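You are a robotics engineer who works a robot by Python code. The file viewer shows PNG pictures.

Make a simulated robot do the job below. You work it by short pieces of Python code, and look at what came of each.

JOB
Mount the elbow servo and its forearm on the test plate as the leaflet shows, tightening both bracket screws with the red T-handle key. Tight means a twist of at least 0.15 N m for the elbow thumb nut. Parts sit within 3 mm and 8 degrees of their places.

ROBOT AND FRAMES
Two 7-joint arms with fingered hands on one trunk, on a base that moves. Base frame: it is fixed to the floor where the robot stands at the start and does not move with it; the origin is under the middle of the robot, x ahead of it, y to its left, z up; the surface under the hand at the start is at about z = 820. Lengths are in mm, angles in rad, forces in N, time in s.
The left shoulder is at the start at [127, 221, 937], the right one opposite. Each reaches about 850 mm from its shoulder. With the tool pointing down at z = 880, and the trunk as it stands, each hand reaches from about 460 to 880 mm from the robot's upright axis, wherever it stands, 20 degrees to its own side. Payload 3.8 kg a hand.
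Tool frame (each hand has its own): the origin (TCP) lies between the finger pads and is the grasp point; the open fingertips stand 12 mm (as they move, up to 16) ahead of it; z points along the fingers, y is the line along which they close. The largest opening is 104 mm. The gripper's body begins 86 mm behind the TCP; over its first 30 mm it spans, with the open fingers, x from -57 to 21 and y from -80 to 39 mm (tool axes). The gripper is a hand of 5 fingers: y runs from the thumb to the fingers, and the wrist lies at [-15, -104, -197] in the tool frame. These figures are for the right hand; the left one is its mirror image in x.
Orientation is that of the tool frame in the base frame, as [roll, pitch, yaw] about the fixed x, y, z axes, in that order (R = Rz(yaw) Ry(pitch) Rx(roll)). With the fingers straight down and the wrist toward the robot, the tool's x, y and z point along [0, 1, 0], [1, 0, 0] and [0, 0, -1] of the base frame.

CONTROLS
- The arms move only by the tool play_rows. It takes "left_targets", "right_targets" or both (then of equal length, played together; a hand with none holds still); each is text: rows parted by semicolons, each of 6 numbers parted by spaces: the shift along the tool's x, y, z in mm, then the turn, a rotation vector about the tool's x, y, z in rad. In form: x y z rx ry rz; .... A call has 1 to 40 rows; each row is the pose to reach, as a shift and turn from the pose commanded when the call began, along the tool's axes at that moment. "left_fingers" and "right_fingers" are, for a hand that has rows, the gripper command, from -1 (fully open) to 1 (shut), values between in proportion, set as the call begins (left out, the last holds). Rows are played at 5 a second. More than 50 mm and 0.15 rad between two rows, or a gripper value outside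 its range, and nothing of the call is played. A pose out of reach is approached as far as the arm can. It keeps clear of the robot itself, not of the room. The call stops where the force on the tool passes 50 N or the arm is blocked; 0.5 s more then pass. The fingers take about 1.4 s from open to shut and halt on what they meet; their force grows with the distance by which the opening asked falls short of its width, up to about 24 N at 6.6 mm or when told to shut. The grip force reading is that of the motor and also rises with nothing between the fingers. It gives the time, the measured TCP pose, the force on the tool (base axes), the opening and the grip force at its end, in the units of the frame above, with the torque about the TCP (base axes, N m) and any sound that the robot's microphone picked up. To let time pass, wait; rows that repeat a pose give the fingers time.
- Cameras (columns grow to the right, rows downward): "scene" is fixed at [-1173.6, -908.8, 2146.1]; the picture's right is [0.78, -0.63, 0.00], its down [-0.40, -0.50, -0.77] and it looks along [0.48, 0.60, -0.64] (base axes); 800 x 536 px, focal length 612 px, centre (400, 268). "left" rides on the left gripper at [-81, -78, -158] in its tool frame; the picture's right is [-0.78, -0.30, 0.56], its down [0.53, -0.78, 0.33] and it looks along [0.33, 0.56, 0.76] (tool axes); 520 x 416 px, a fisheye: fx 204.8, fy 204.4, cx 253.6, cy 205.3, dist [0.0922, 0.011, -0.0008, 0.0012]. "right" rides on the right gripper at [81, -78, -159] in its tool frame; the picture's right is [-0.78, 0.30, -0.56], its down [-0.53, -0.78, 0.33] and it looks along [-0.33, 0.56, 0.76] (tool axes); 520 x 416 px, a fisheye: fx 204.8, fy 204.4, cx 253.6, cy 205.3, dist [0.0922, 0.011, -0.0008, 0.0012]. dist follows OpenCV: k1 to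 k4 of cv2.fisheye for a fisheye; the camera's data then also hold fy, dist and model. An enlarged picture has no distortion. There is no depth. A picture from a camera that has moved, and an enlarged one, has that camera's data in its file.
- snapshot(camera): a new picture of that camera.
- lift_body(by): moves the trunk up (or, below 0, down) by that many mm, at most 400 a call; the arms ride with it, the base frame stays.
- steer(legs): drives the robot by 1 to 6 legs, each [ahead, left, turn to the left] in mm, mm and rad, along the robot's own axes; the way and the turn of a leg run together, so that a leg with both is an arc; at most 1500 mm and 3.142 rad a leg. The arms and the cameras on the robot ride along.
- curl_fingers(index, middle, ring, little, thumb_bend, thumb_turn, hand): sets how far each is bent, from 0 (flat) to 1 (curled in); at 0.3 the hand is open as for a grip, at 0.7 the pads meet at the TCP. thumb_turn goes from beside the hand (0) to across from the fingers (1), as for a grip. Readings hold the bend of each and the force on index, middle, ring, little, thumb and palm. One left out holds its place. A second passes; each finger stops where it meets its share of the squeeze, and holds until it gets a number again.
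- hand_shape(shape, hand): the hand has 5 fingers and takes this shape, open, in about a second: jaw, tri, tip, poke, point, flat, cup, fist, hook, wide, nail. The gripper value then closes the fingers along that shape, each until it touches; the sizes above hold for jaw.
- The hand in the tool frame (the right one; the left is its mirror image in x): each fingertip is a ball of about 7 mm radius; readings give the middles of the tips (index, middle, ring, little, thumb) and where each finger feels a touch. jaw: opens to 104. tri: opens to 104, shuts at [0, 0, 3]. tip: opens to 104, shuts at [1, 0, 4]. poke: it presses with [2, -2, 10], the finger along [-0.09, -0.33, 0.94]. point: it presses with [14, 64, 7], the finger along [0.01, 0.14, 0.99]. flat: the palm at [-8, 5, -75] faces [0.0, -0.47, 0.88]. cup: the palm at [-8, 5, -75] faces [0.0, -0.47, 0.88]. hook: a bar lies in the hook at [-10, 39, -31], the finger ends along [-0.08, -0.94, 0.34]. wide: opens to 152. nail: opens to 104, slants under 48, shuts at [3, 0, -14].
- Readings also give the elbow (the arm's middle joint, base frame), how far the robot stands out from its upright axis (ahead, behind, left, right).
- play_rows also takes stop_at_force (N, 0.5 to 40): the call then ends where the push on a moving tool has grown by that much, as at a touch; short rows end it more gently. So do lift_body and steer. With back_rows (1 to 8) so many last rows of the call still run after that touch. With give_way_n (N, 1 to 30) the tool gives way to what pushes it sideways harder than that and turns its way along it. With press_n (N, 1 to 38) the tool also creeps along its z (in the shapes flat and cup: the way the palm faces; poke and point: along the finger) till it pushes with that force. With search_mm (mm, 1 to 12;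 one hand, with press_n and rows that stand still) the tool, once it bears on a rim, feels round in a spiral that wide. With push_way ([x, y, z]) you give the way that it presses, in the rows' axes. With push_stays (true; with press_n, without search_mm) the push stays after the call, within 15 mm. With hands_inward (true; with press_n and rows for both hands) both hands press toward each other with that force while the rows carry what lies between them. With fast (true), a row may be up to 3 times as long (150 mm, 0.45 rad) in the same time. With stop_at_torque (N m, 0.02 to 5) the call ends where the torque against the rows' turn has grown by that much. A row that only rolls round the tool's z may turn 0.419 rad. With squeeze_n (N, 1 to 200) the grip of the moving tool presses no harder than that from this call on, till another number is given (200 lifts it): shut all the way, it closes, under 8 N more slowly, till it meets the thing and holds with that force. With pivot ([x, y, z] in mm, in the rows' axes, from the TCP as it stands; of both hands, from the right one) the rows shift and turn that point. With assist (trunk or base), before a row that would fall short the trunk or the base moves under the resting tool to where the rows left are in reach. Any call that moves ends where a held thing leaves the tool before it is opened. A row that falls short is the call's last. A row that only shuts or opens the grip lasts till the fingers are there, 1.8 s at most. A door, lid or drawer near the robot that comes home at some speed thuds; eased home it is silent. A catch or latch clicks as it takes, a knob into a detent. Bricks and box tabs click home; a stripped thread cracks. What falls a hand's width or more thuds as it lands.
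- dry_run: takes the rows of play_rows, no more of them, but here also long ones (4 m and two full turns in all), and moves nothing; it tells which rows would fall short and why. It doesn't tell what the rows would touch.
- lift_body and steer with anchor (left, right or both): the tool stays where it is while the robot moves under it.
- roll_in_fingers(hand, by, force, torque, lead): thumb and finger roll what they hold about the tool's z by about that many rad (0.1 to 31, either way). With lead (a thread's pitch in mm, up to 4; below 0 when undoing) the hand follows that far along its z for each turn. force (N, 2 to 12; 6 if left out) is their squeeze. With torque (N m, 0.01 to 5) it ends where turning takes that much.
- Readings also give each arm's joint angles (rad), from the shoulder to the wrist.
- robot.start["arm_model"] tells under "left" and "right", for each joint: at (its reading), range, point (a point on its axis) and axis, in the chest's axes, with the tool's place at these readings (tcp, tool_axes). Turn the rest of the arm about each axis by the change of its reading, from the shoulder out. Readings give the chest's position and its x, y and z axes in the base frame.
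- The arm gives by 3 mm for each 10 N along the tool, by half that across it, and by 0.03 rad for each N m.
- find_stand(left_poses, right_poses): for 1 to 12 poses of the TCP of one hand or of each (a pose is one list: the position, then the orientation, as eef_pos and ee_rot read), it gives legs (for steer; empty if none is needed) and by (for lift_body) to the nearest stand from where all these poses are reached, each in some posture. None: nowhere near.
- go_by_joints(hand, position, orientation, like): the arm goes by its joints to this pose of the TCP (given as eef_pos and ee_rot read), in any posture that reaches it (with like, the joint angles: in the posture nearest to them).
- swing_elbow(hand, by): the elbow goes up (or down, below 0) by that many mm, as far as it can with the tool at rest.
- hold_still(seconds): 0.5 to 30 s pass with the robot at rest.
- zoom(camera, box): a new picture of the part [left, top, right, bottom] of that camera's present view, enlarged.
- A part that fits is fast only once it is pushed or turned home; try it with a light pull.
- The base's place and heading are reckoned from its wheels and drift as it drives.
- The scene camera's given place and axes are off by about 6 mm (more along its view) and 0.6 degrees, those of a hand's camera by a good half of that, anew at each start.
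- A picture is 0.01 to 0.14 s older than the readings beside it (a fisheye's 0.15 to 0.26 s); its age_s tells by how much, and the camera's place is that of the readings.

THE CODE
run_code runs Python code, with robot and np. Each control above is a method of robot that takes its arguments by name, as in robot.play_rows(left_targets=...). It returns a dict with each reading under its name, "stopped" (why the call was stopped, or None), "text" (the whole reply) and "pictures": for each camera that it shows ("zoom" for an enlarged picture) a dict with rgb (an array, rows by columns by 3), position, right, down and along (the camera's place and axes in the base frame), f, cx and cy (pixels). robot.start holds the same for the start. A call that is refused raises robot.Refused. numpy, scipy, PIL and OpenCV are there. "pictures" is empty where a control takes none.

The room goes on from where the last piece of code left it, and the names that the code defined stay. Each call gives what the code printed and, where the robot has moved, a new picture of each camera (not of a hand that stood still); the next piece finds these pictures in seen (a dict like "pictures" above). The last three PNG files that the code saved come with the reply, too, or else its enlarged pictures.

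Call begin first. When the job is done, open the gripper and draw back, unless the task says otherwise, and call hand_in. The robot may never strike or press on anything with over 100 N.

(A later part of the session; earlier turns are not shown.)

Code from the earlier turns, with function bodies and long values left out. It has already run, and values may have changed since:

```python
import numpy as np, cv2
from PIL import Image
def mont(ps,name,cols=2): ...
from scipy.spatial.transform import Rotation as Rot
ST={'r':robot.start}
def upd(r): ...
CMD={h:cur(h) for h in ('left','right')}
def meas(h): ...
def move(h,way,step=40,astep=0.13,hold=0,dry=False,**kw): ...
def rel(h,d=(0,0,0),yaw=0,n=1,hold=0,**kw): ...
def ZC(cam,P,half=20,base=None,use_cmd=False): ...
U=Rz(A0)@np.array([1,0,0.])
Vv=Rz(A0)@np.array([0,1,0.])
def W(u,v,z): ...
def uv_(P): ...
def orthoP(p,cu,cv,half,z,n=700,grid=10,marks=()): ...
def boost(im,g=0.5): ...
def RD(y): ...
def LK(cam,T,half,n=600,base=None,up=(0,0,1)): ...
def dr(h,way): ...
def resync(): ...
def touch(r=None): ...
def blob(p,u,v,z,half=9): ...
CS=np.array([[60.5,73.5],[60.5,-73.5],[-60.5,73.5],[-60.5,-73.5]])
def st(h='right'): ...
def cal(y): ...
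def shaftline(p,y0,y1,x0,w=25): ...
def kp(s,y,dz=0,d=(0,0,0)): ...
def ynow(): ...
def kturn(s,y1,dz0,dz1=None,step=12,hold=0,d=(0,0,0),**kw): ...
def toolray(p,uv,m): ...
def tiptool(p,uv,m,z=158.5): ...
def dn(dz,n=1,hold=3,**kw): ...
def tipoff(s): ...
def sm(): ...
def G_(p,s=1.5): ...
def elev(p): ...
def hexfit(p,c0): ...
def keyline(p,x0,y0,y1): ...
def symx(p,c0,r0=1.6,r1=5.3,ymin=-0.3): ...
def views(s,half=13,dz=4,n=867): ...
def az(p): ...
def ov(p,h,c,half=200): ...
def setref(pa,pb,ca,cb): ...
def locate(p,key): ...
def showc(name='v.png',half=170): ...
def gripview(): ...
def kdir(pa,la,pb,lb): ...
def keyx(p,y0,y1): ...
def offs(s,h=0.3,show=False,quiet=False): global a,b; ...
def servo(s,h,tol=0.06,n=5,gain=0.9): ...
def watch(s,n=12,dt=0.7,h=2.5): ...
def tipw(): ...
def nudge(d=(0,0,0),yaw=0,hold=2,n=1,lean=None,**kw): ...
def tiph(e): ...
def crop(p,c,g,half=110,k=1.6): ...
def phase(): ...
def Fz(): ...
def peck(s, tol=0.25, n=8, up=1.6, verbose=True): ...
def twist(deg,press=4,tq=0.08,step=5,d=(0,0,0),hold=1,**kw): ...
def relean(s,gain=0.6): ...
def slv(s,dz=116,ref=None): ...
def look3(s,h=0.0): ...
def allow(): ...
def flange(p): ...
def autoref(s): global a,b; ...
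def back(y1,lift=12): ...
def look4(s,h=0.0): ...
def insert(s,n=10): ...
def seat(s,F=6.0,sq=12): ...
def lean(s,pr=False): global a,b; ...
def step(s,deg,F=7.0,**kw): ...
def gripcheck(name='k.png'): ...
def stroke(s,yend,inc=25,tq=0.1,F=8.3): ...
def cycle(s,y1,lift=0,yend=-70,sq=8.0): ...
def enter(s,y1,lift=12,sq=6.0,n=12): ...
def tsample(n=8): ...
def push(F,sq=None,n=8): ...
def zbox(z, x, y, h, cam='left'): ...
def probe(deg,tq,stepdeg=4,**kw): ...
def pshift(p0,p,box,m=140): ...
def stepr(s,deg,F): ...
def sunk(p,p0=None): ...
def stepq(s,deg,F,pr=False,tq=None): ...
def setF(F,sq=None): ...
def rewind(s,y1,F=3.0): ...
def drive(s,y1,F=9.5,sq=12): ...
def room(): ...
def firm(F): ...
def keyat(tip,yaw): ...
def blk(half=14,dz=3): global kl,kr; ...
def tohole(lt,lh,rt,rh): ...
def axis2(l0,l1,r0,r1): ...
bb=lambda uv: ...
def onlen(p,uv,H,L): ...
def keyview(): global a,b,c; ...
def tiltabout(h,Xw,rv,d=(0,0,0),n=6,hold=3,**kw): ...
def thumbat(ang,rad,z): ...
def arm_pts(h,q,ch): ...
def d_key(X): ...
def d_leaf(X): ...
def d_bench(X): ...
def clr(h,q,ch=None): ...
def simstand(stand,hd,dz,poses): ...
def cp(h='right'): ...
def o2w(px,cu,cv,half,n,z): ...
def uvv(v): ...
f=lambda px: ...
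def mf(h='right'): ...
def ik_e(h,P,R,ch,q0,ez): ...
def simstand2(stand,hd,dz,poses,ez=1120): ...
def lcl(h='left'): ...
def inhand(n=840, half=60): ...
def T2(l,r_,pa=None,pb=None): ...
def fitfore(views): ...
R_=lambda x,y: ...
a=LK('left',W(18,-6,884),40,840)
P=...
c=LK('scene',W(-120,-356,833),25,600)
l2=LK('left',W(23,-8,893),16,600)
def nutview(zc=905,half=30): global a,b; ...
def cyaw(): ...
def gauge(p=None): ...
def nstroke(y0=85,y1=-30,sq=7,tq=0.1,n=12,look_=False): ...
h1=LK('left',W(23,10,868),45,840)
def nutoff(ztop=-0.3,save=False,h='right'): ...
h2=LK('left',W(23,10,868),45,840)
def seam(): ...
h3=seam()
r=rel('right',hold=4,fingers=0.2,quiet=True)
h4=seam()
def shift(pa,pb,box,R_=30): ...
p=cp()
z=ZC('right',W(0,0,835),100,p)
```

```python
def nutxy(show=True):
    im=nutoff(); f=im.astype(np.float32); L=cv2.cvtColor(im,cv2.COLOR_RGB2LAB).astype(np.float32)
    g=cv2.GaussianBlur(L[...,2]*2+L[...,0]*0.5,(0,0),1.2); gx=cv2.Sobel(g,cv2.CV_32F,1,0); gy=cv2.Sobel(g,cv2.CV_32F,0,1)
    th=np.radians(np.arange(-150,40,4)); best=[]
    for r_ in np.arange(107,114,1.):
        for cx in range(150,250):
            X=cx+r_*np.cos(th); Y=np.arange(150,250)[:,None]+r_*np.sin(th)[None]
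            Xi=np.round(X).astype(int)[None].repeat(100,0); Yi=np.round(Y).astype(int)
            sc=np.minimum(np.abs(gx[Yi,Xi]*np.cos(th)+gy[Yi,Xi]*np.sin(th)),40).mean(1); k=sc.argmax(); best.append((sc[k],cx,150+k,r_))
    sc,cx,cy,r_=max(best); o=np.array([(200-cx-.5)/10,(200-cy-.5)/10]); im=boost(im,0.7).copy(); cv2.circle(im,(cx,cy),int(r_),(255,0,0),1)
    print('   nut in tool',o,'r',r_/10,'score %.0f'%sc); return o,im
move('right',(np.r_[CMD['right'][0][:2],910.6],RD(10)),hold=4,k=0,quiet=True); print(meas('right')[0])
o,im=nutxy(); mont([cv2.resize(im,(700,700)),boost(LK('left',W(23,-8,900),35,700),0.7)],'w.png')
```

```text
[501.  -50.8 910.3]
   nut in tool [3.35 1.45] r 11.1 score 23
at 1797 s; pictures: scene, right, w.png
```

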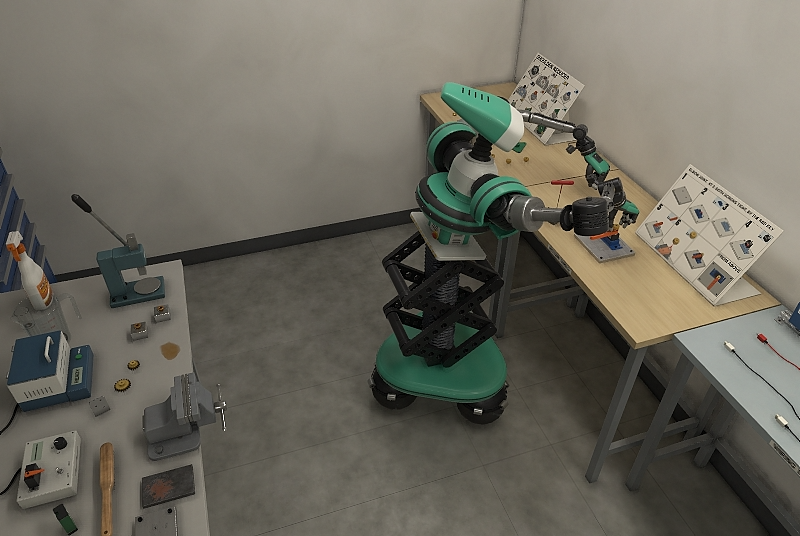

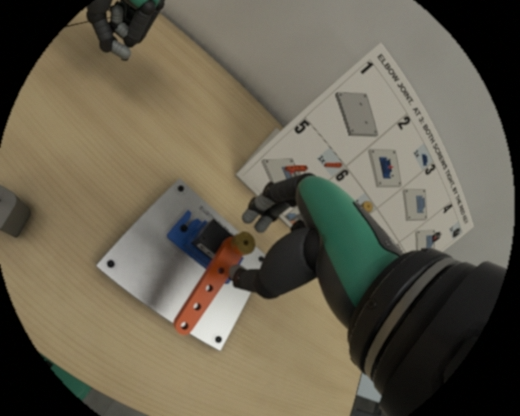

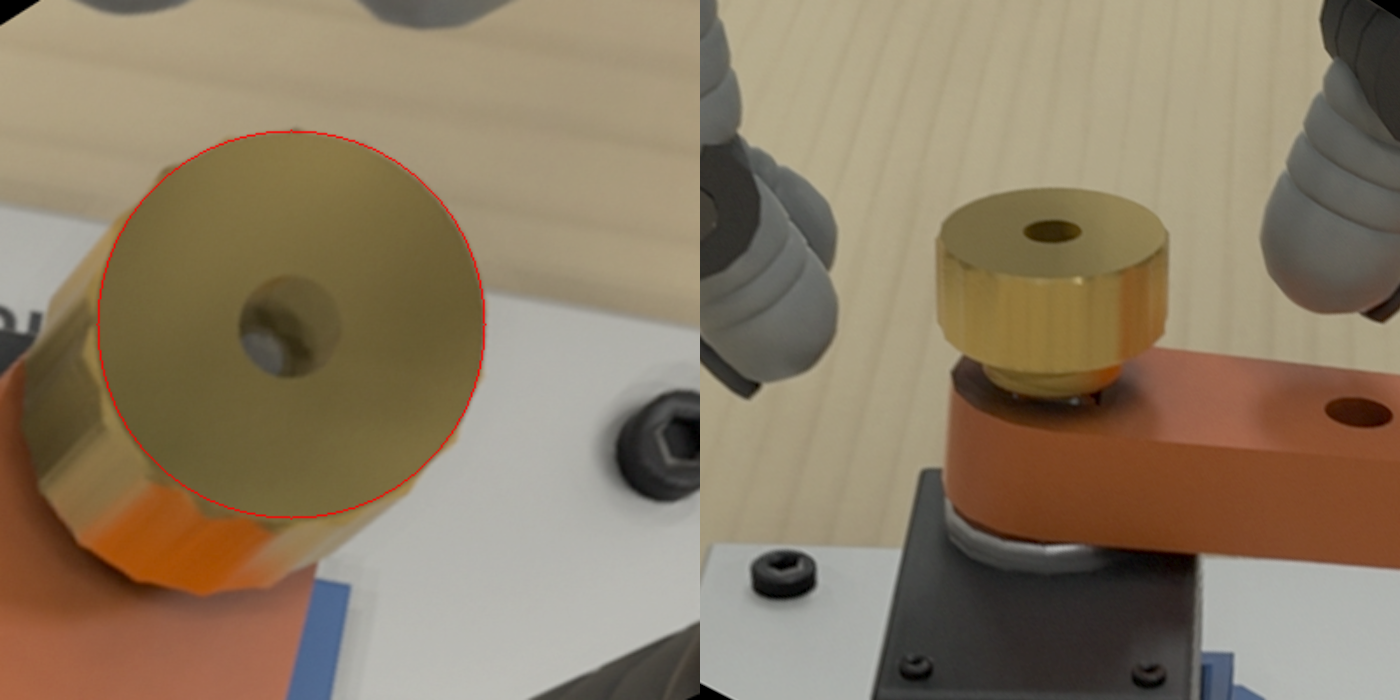

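```python
def centre(goal=(1.2,0.4),tol=0.6,it=3):
    for i in range(it):
        o,im=nutxy(); e=o-np.array(goal)
        if np.linalg.norm(e)<tol or np.linalg.norm(e)>6: break
        R=CMD['right'][1]; rel('right',R[:,0]*e[0]+R[:,1]*e[1],hold=4,quiet=True)
    return im
im=centre()
r=rel('right',hold=8,fingers=0.85,squeeze_n=8,quiet=True); print(meas('right')[0][2].round(1),mf(),r['right_finger forces'],r.get('heard')); h5=seam()
for i in range(6):
    r=rel('right',(0,0,0.7),hold=2,quiet=True); print(meas('right')[0][2].round(1),mf(),r['right_wrist_torque'],r['right_finger forces'],r.get('heard'))
    h3=seam()
    if mf()[2]<-2.4 or r.get('heard'): break
mont([boost(h5,0.55),boost(h3,0.55)],'w.png')
r=rel('right',(0,0,-0.7*(i+1)),hold=2,quiet=True); print(mf(),r.get('heard'))
```

```text
nut in tool [3.35 1.45] r 11.1 score 20
   nut in tool [1.55 1.15] r 11.1 score 22
   nut in tool [ 0.45 -0.25] r 11.1 score 19
911.0 [-0.32, -0.04, 0.09] [3.6, 2.6, 0.0, 0.0, 6.7, 0.0] None
    servo back (np.int64(-11), np.int64(3)) front (np.int64(-11), np.int64(-2)) bracket (np.int64(-5), np.int64(0)) plate (np.int64(-7), np.int64(0))
911.2 [-0.17, 0.46, -0.35] [-0.02, 0.02, 0.01] [3.7, 2.6, 0.1, 0.0, 6.6, 0.1] None
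    servo back (np.int64(-8), np.int64(3)) front (np.int64(-9), np.int64(0)) bracket (np.int64(-6), np.int64(0)) plate (np.int64(-8), np.int64(0))
911.3 [-0.32, -0.08, -0.64] [0.01, -0.06, 0.01] [3.6, 2.8, 0.0, 0.0, 6.5, 0.0] None
    servo back (np.int64(-5), np.int64(1)) front (np.int64(-7), np.int64(-2)) bracket (np.int64(-6), np.int64(0)) plate (np.int64(-8), np.int64(0))
912.0 [-0.12, 0.02, -0.22] [0.02, 0.04, -0.01] [3.7, 2.8, 0.1, 0.1, 6.4, 0.0] None
    servo back (np.int64(-8), np.int64(-6)) front (np.int64(-9), np.int64(-11)) bracket (np.int64(-6), np.int64(0)) plate (np.int64(-8), np.int64(0))
912.1 [-0.37, 0.29, 0.26] [0.0, -0.01, 0.0] [3.7, 2.9, 0.1, 0.1, 6.6, 0.1] None
    servo back (np.int64(-6), np.int64(-6)) front (np.int64(4), np.int64(-68)) bracket (np.int64(-5), np.int64(0)) plate (np.int64(-8), np.int64(1))
912.2 [0.22, 0.28, -1.57] [0.0, 0.03, 0.02] [4.5, 4.0, 0.0, 0.0, 6.8, 0.0] None
    servo back (np.int64(-8), np.int64(-12)) front (np.int64(4), np.int64(-70)) bracket (np.int64(-6), np.int64(1)) plate (np.int64(-8), np.int64(1))
913.7 [-0.4, 0.06, -1.59] [-0.01, 0.0, 0.01] [4.6, 3.9, 0.0, 0.0, 6.8, 0.1] None
    servo back (np.int64(-5), np.int64(-20)) front (np.int64(4), np.int64(-68)) bracket (np.int64(-6), np.int64(1)) plate (np.int64(-9), np.int64(1))
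[0.03, -0.31, -0.38] None
at 1809 s; pictures: scene, right, w.png
```

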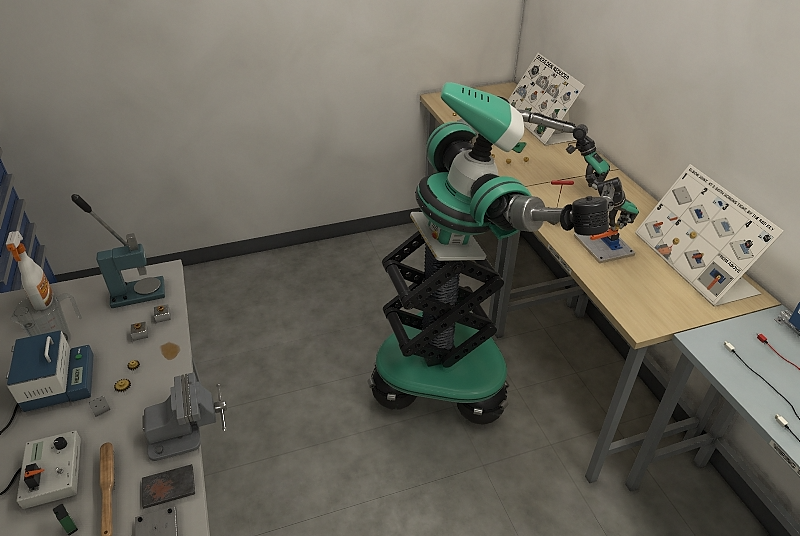

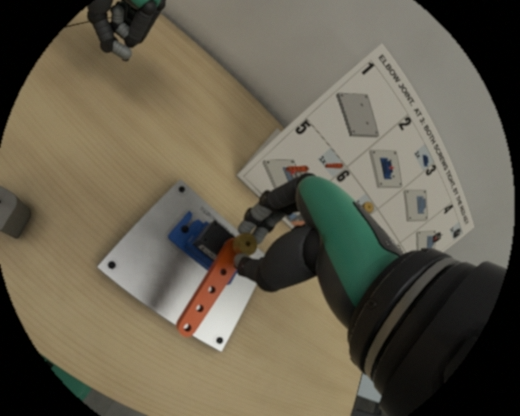

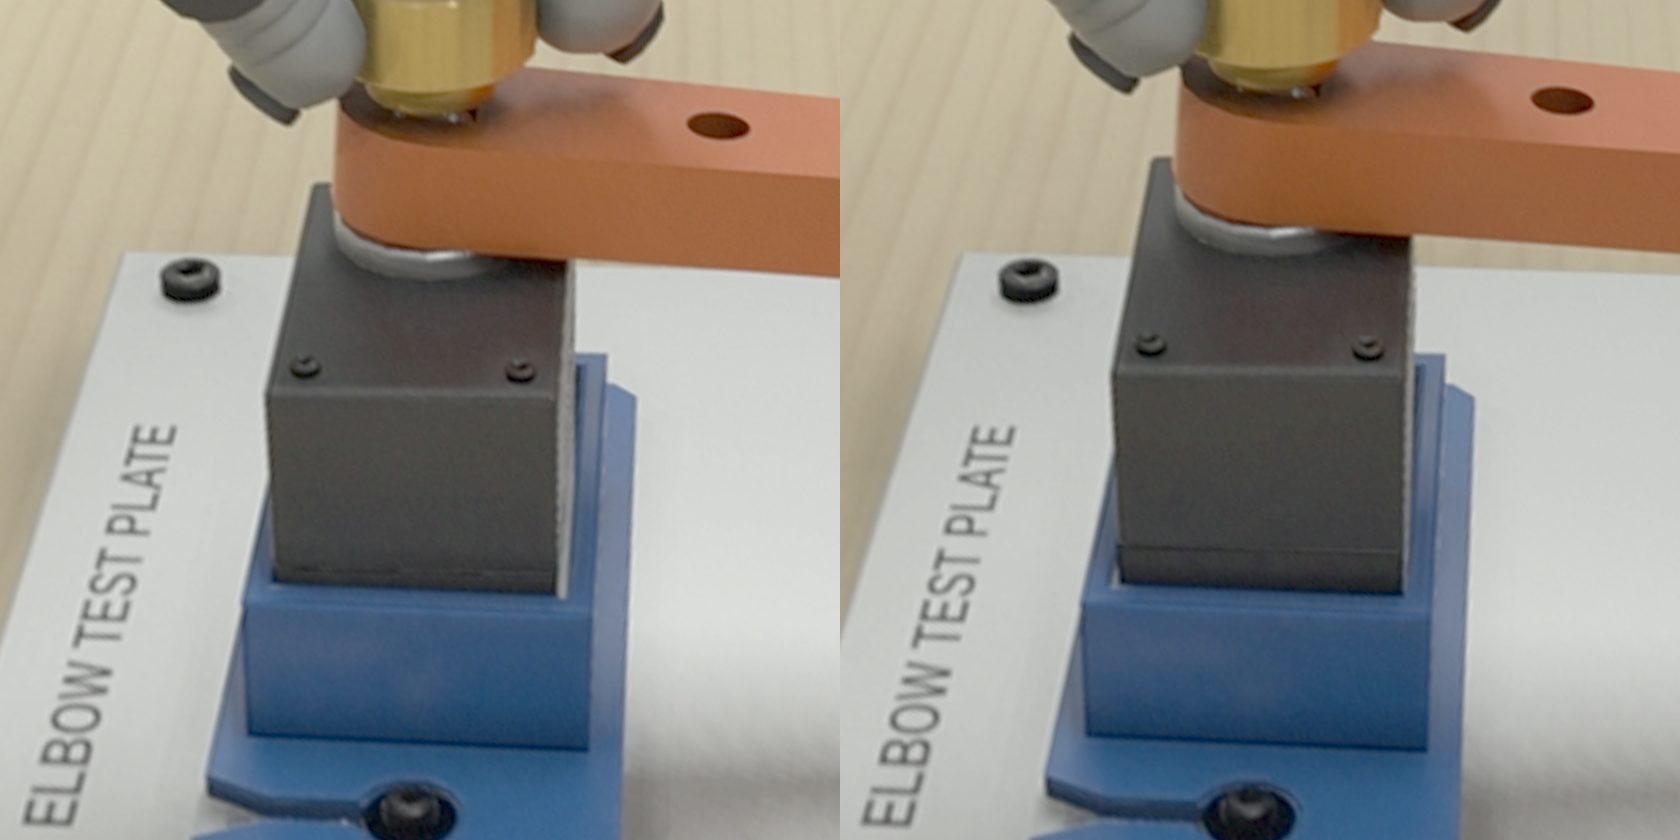

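```python
r=rel('right',hold=4,fingers=0.2,quiet=True); print(r.get('heard')); resync(); NUTP=CMD['right']
rel('right',(0,0,60),n=3,hold=1,quiet=True)
r=upd(robot.hand_shape(shape='poke',hand='right')); resync(); r=rel('right',hold=3,quiet=True); print(r['right_fingertips'],r['right_bend'])
P=meas('right')[0]; a=LK('left',P+[0,0,5],90,800); c=LK('scene',P+[0,0,5],90,800); mont([boost(a,0.6),boost(c,0.7)],'w.png'); print(uv_(P))
```

```text
None
[[3.6, 0.2, 2.8], [-8.9, -4.1, -47.2], [-25.7, -6.9, -54.8], [-37.0, -8.7, -60.6], [6.2, -2.6, -41.4]] [0.71, 0.93, 0.95, 0.96, 1.0, 1.0]
Traceback (most recent call last):
  File "code262", line 4, in <module>
    P=meas('right')[0]; a=LK('left',P+[0,0,5],90,800); c=LK('scene',P+[0,0,5],90,800); mont([boost(a,0.6),boost(c,0.7)],'w.png'); print(uv_(P))
                          ~~^^^^^^^^^^^^^^^^^^^^^^^^^
  File "code32", line 14, in LK
    return look(ZC(cam,T,hp,b),T,half,n,up)
                ~~^^^^^^^^^^^^
  File "code19", line 6, in ZC
    return corr(ZP(cam,P,half,b))
                ~~^^^^^^^^^^^^^^
  File "code34", line 4, in ZP
    half=min(half,u,v,Wd-u,Hh-v); assert half>3,(u,v)
                                         ^^^^^^
AssertionError: (np.float64(306.4298595932268), np.float64(-21.71373939655112))
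at 1814 s; pictures: scene, right
```

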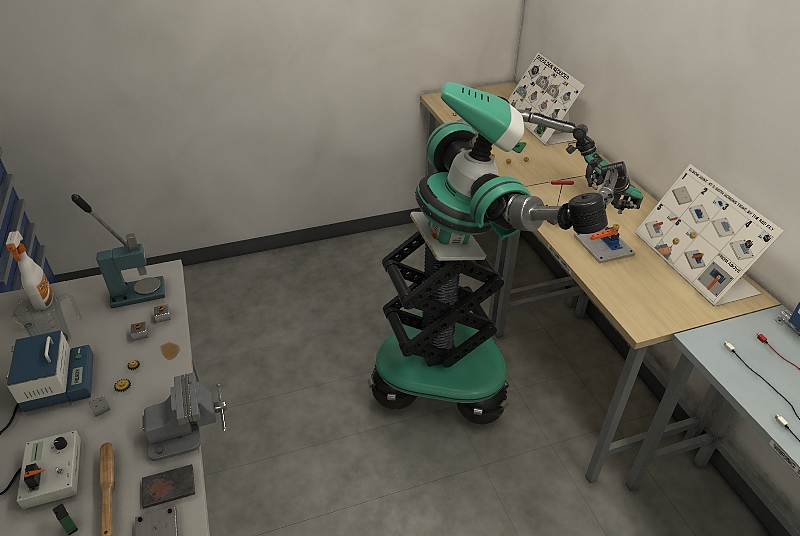

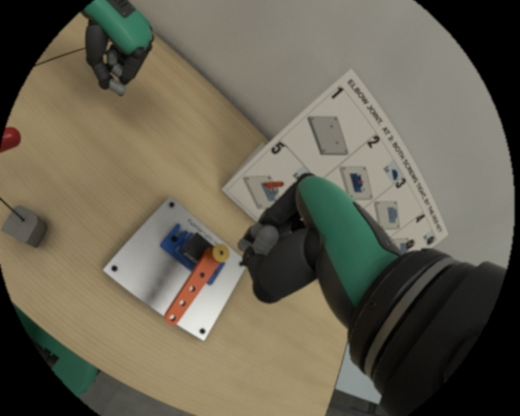

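```python
print(uv_(NUTP[0]))
def tiltR(yaw,tilt): return Rot.from_rotvec(-U*np.radians(tilt)).as_matrix()@RD(yaw)
Rp=tiltR(35,15); print(uvv(Rp[:,2]))
def pokeat(u,v,z): return (W(u,v,z)-Rp@np.array(ST['r']['right_fingertips'][0]),Rp)
n_=uv_(NUTP[0]); way=[pokeat(n_[0],n_[1]+22,940),pokeat(n_[0],n_[1]+22,895)]; t=dr('right',way); print(t)
if t.startswith('every'):
    move('right',way[:1],hold=1); move('right',way[1:],step=10,hold=3,stop_at_force=3); lcl('right'); st()
a=LK('left',W(23,5,895),45,800); b=LK('right',W(23,0,890),45,800); mont([boost(a,0.6),boost(b,0.6)],'w.png')
```

```text
[ 23.24 -14.83 910.3 ]
[ 0.   -0.26 -0.97]
every row is in reach
t1815.6 right [510.6 -32.5 944.4] yaw 12.1 z [-0.097, -0.239, -0.966] F [0.0, -0.3, -0.8] T [-0.01, 0.05, 0.0] w 0.0 g 0.0 ff [0.1, 0.1, 0.0, 0.1, 0.0, 0.0]
   err [ 0.6 -1.   0.9] [1.6 0.5 2.8]
t1818.2 right [509.3 -31.7 900.4] yaw 11.9 z [-0.098, -0.236, -0.967] F [0.4, 0.1, -0.6] T [0.03, -0.03, 0.04] w 0.0 g 0.1 ff [0.0, 0.0, 0.1, 0.0, 0.0, 0.0]
   err [-0.7 -0.2  1.9] [ 3.7  0.  -0.9]
  tcp [ 24.6   4.5 900.4] yaw 34.0 elbow [-273. -240. 1205.] clear key/leaflet/bench [69, 113, 64] [-0.61  2.28  0.79  1.99  1.53 -0.84  0.41]
1818.2 [0.4, 0.1, -0.6] [0.03, -0.03, 0.04] w 0.0 [0.0, 0.0, 0.1, 0.0, 0.0, 0.0] [[2.4, 0.3, 2.9], [-8.9, -4.1, -47.2], [-25.7, -6.9, -54.8], [6.2, -2.6, -41.4]] []
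at 1818 s; pictures: scene, right, w.png
```

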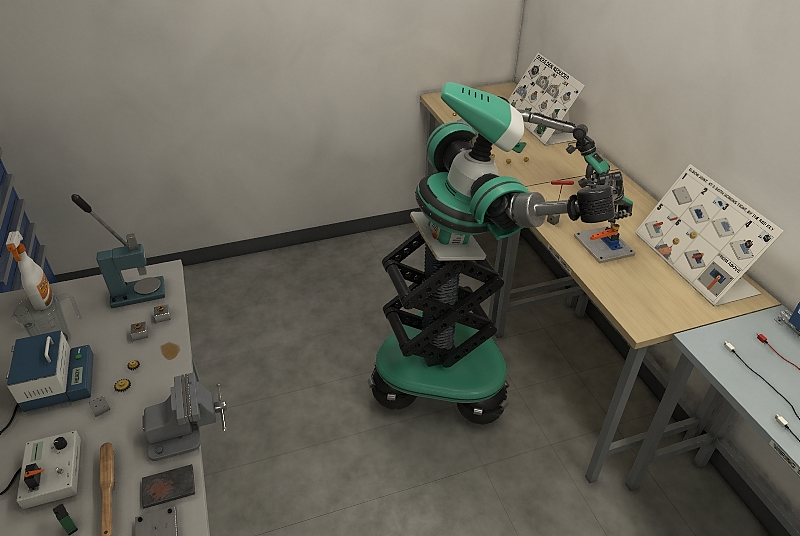

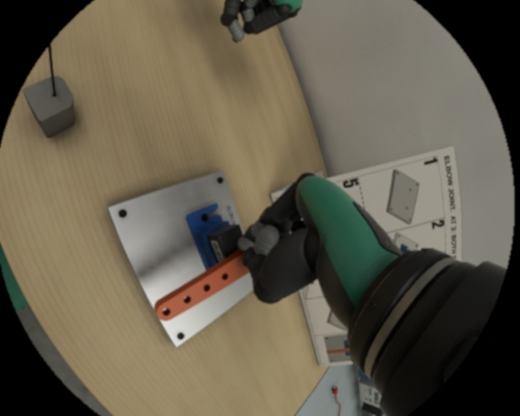

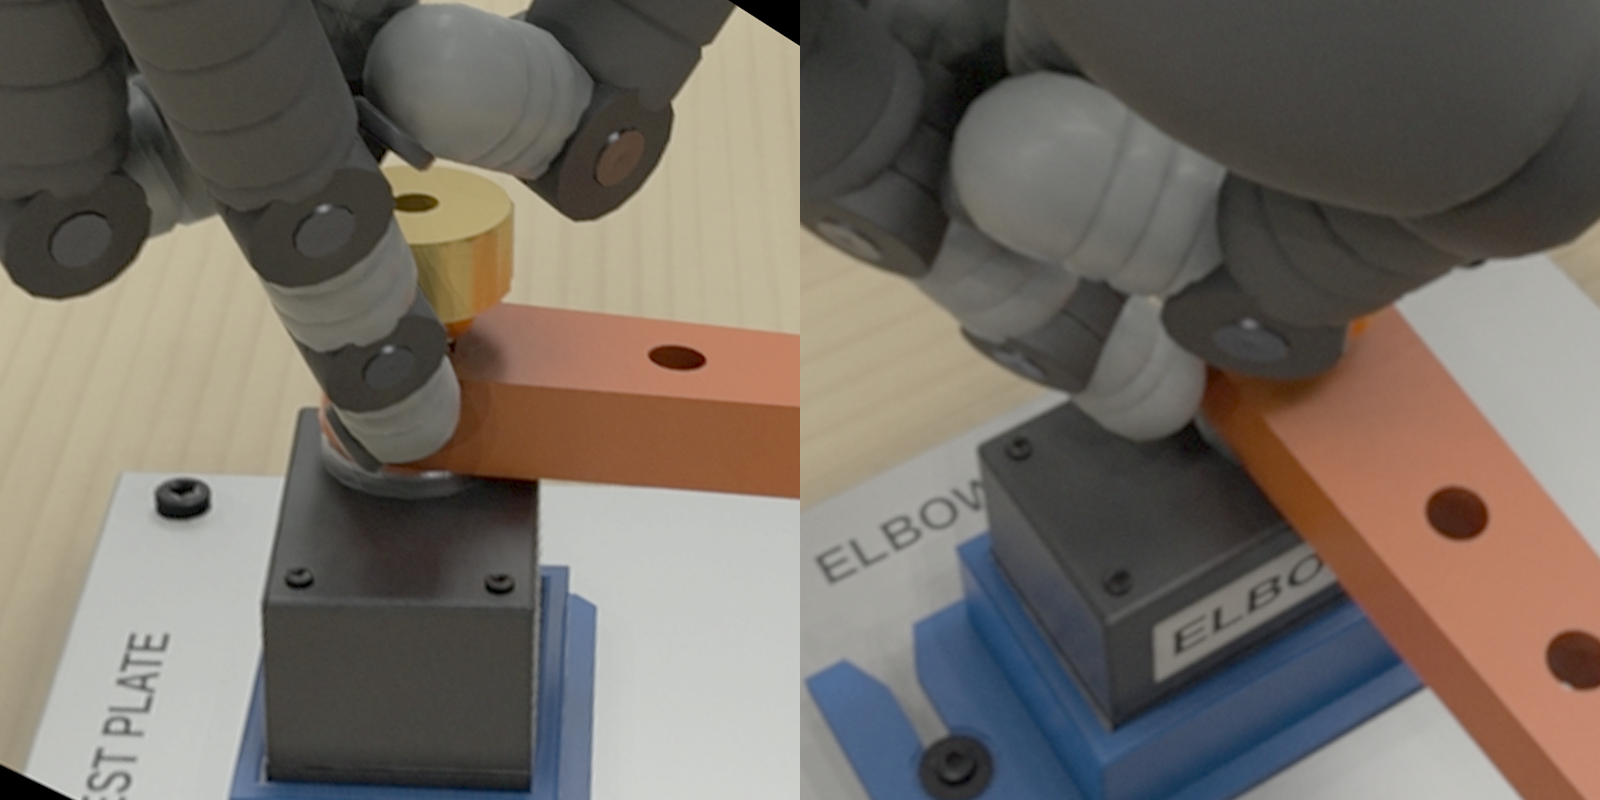

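```python
rel('right',Vv*2.5-U*1,hold=1,quiet=True)
r=rel('right',(0,0,-14),n=14,stop_at_force=2.5,quiet=True); print(meas('right')[0][2].round(1),mf(),r['right_finger forces'],r.get('heard'),touch())
for i in range(10):
    if mf()[2]>14 or r.get('heard'): break
    r=rel('right',(0,0,-1.0),hold=2,quiet=True); print(meas('right')[0][2].round(1),mf(),r['right_wrist_torque'],r['right_finger forces'],r.get('heard'))
a=LK('left',W(23,5,885),45,800); b=LK('right',W(23,0,880),45,800); mont([boost(a,0.6),boost(b,0.6)],'w.png'); st()
```

```text
891.0 [-0.2, 1.1, -0.7] [0.0, 0.0, 0.0, 0.0, 0.0, 0.0] snap []
1821.7 [-0.2, 1.1, -0.7] [-0.02, -0.01, -0.02] w 0.0 [0.0, 0.0, 0.0, 0.0, 0.0, 0.0] [[3.2, -1.4, 1.7], [-8.9, -4.1, -47.2], [-25.7, -6.9, -54.8], [5.6, -3.4, -41.5]] [] snap
at 1822 s; pictures: scene, right, w.png
```

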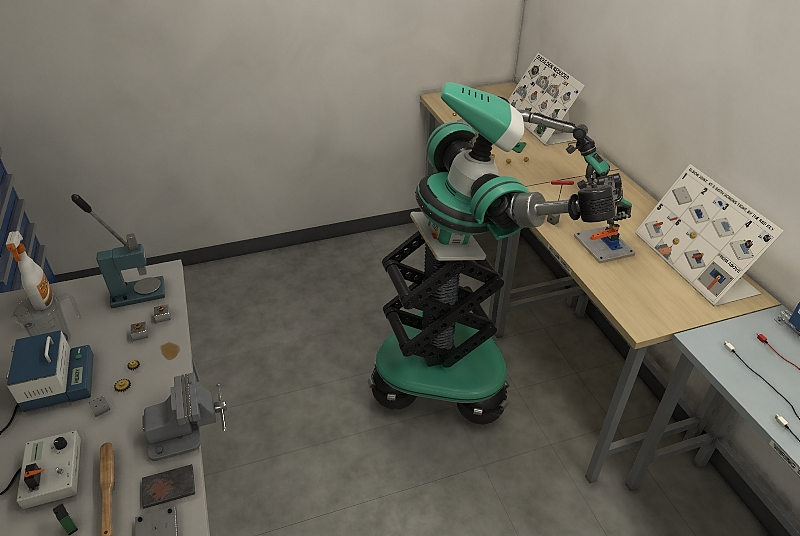

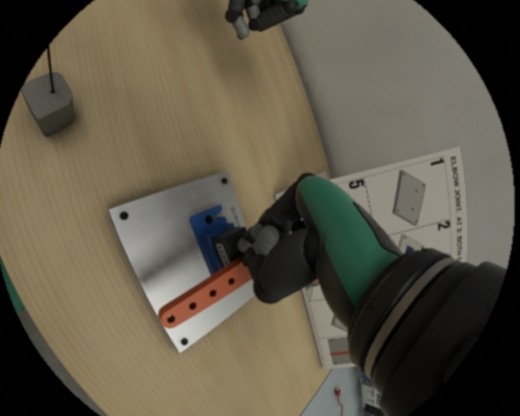

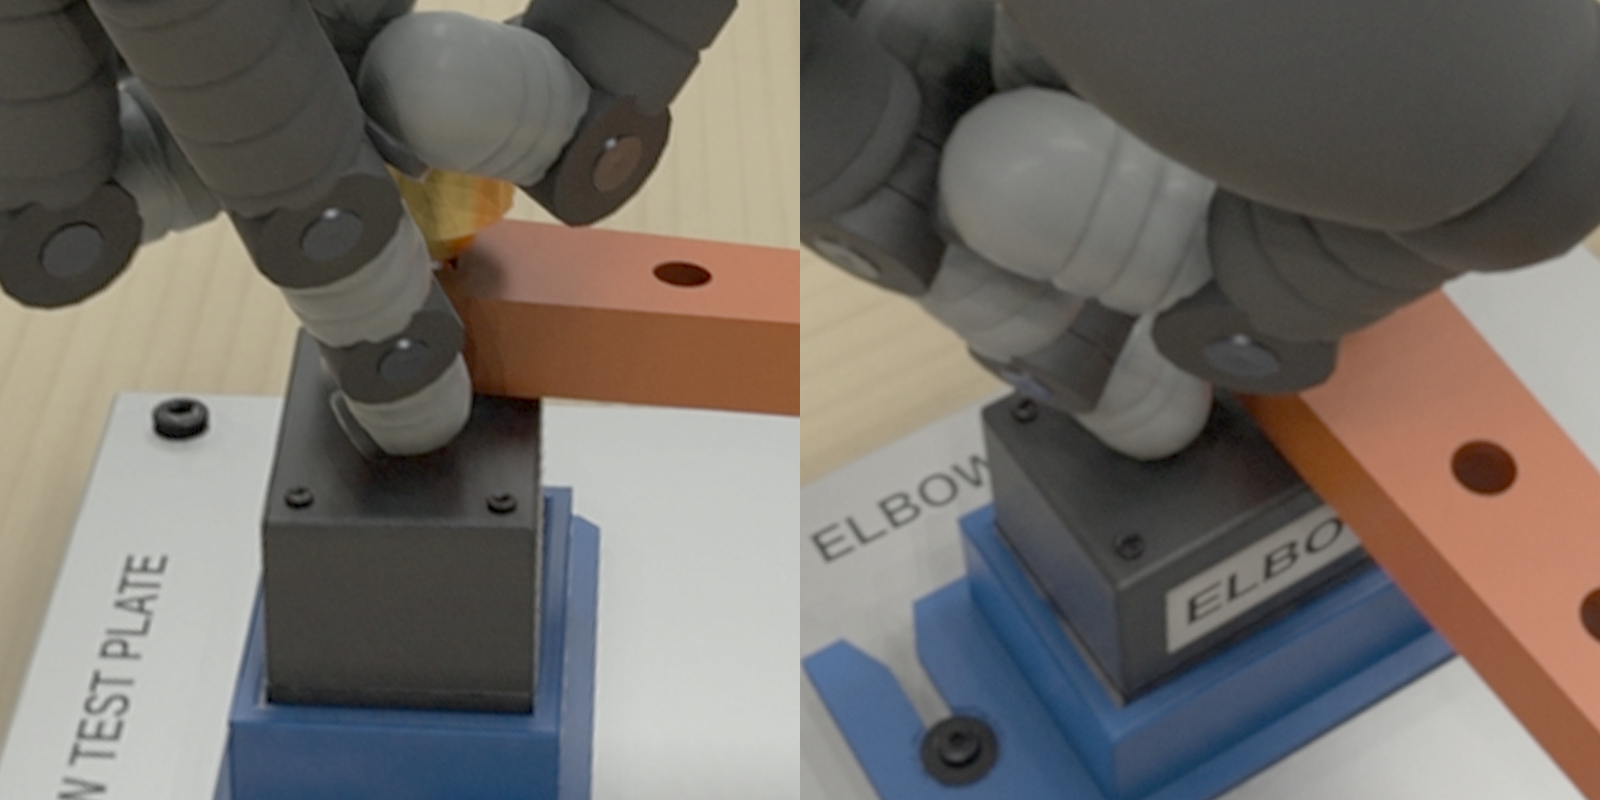

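```python
resync(); rel('right',Vv*3+np.array([0,0,55]),n=4,hold=3,quiet=True); print(ST['r'].get('heard'))
l4=LK('left',W(23,-8,893),16,600); l5=LK('left',W(-10,-8,885),65,1200)
Image.fromarray(np.vstack([np.hstack([boost(l2,0.7),boost(l4,0.7)]),boost(l5,0.7)[350:850]])).save('w.png')
```

```text
None
at 1823 s; pictures: scene, right, w.png
```

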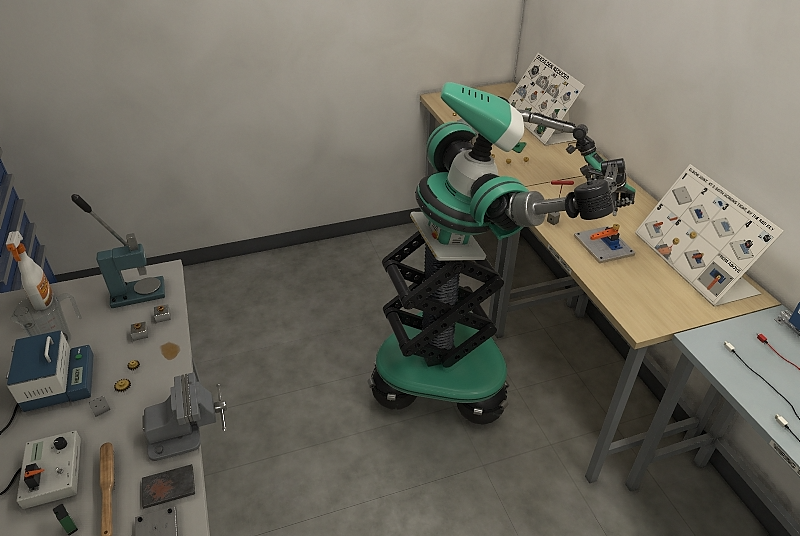

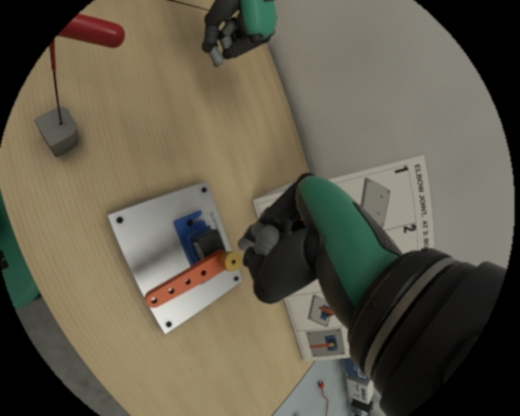

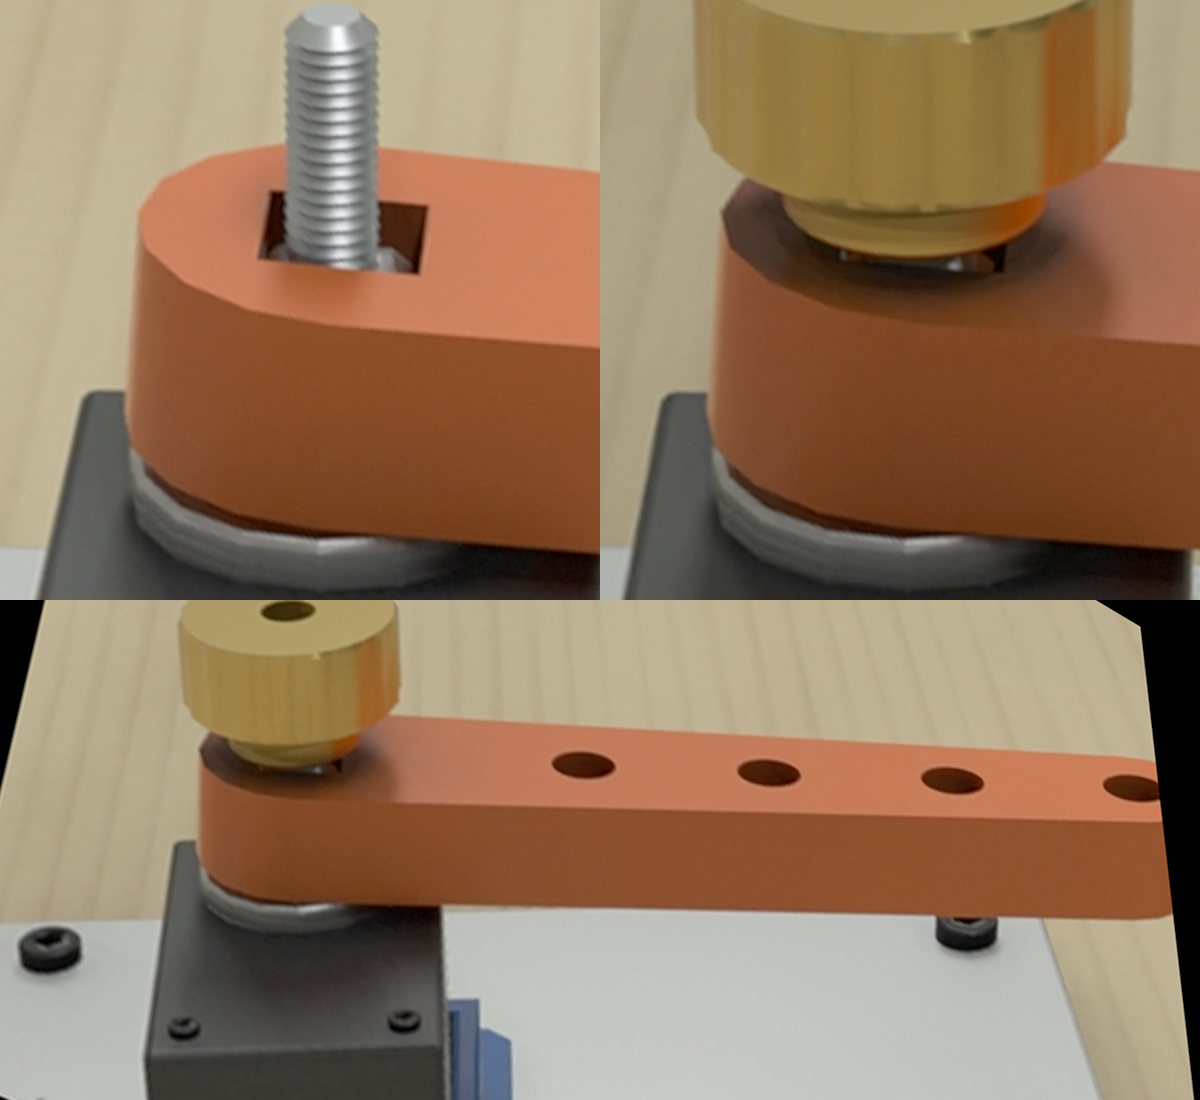

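```python
Rp=RD(85)
way=[pokeat(n_[0]-22.5,n_[1],945),pokeat(n_[0]-22.5,n_[1],922)]; t=dr('right',way); print(t)
if t.startswith('every'):
    move('right',way[:1],hold=1); move('right',way[1:],step=10,hold=3,stop_at_force=3); lcl('right'); st()
a=LK('left',W(10,-8,905),40,800); b=LK('right',W(5,-14,900),40,800); mont([boost(a,0.6),boost(b,0.6)],'w.png')
```

```text
every row is in reach
t1825.0 right [481.8 -42.  947.1] yaw 63.0 z [0.002, 0.003, -1.0] F [0.1, -0.2, 0.5] T [-0.02, 0.01, 0.02] w 0.0 g 0.2 ff [0.0, 0.0, 0.0, 0.0, 0.0, 0.1]
   err [-0.29  0.17 -0.5 ] [ 3.2 -1.6  1.6]
t1826.7 right [482.9 -41.2 925.1] yaw 62.7 z [-0.001, 0.002, -1.0] F [-0.2, -0.6, 1.0] T [0.03, -0.01, 0.02] w 0.0 g 0.1 ff [0.1, 0.0, 0.0, 0.0, 0.0, 0.0]
   err [0.81 0.97 0.5 ] [ 2.3  1.1 -3.4]
  tcp [  3.7 -14.3 925.1] yaw 84.8 elbow [-285. -271. 1147.] clear key/leaflet/bench [135, 147, 90] [-0.87  2.1   1.07  1.67  2.37 -1.12 -1.08]
1826.7 [-0.2, -0.6, 1.0] [0.03, -0.01, 0.02] w 0.0 [0.1, 0.0, 0.0, 0.0, 0.0, 0.0] [[2.6, 0.4, 2.6], [-8.9, -4.1, -47.2], [-25.7, -6.9, -54.8], [6.0, -2.9, -40.6]] []
at 1827 s; pictures: scene, right, w.png
```

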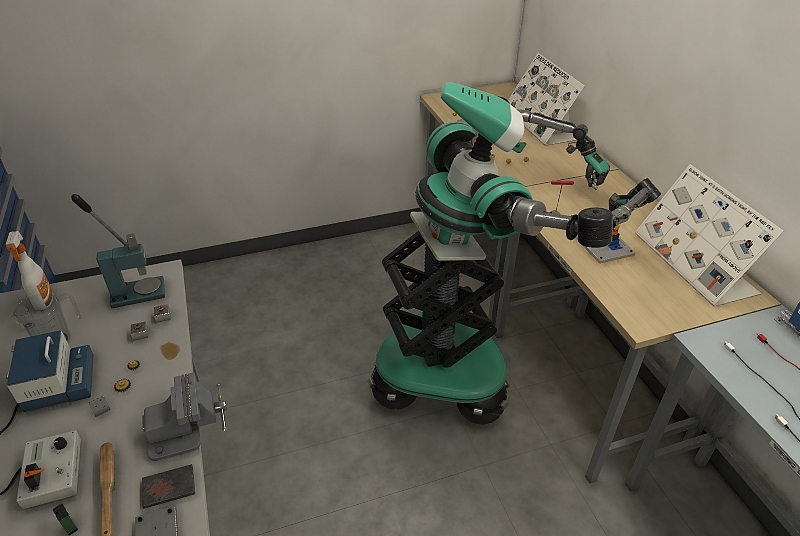

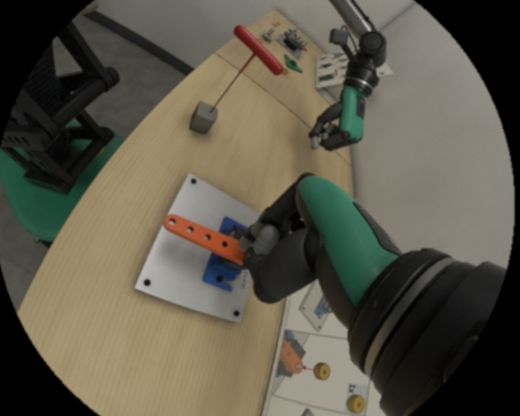

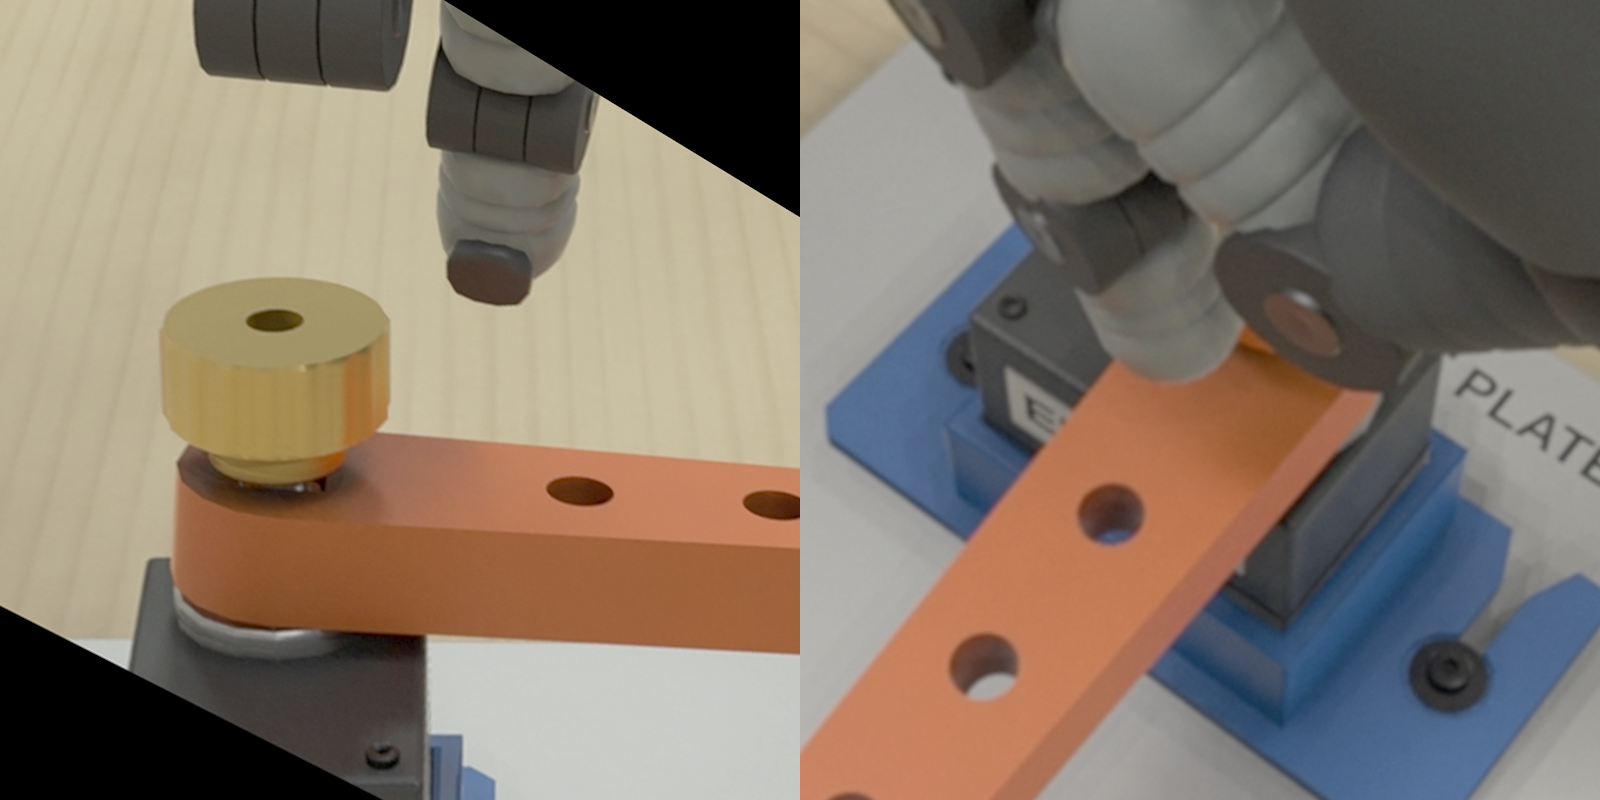

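```python
rel('right',U*1.5+np.array([0,0,-12]),n=2,hold=1,quiet=True)
r=rel('right',(0,0,-14),n=14,stop_at_force=2.5,quiet=True); print(meas('right')[0][2].round(1),mf(),r['right_finger forces'],r.get('heard'),touch())
for i in range(9):
    if mf()[2]>9 or r.get('heard'): break
    r=rel('right',(0,0,-1.0),hold=2,quiet=True); print(meas('right')[0][2].round(1),mf(),r['right_wrist_torque'],r['right_finger forces'],r.get('heard'))
a=LK('left',W(10,-8,890),40,800); st()
r=rel('right',(0,0,45),n=4,hold=3,quiet=True); print(r.get('heard')); resync(); b=LK('left',W(10,-8,890),40,800); mont([boost(a,0.6),boost(b,0.6)],'w.png')
```

```text
903.3 [0.0, 0.2, 0.0] [0.1, 0.1, 0.0, 0.0, 0.0, 0.0] None []
903.7 [0.23, -0.36, 1.13] [0.02, 0.03, -0.03] [1.2, 0.0, 0.1, 0.0, 0.0, 0.0] None
903.5 [-0.54, -0.04, 4.67] [0.02, 0.01, 0.0] [3.7, 0.1, 0.1, 0.0, 0.1, 0.0] None
903.8 [-0.37, -0.1, 5.33] [0.01, 0.02, 0.02] [6.1, 0.0, 0.1, 0.1, 0.1, 0.0] None
903.7 [-1.02, -0.64, 7.93] [0.01, 0.02, -0.03] [8.2, 0.0, 0.0, 0.0, 0.0, 0.0] None
903.5 [-0.91, -0.78, 8.73] [0.05, 0.02, 0.03] [9.7, 0.1, 0.1, 0.0, 0.0, 0.0] None
903.5 [-0.83, -0.61, 9.89] [0.06, 0.06, 0.0] [9.8, 0.0, 0.1, 0.0, 0.1, 0.1] None
1834.9 [-1.3, -0.4, 9.5] [0.06, 0.06, 0.0] w 0.0 [9.8, 0.0, 0.1, 0.0, 0.1, 0.1] [[1.8, -0.6, 2.9], [-8.9, -4.1, -47.2], [-25.7, -6.9, -54.8], [6.5, -3.7, -40.8]] ['right_touch: [[5.0, 4.0, 12.3], -, -, -, -]'] 
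None
at 1837 s; pictures: scene, right, w.png
```

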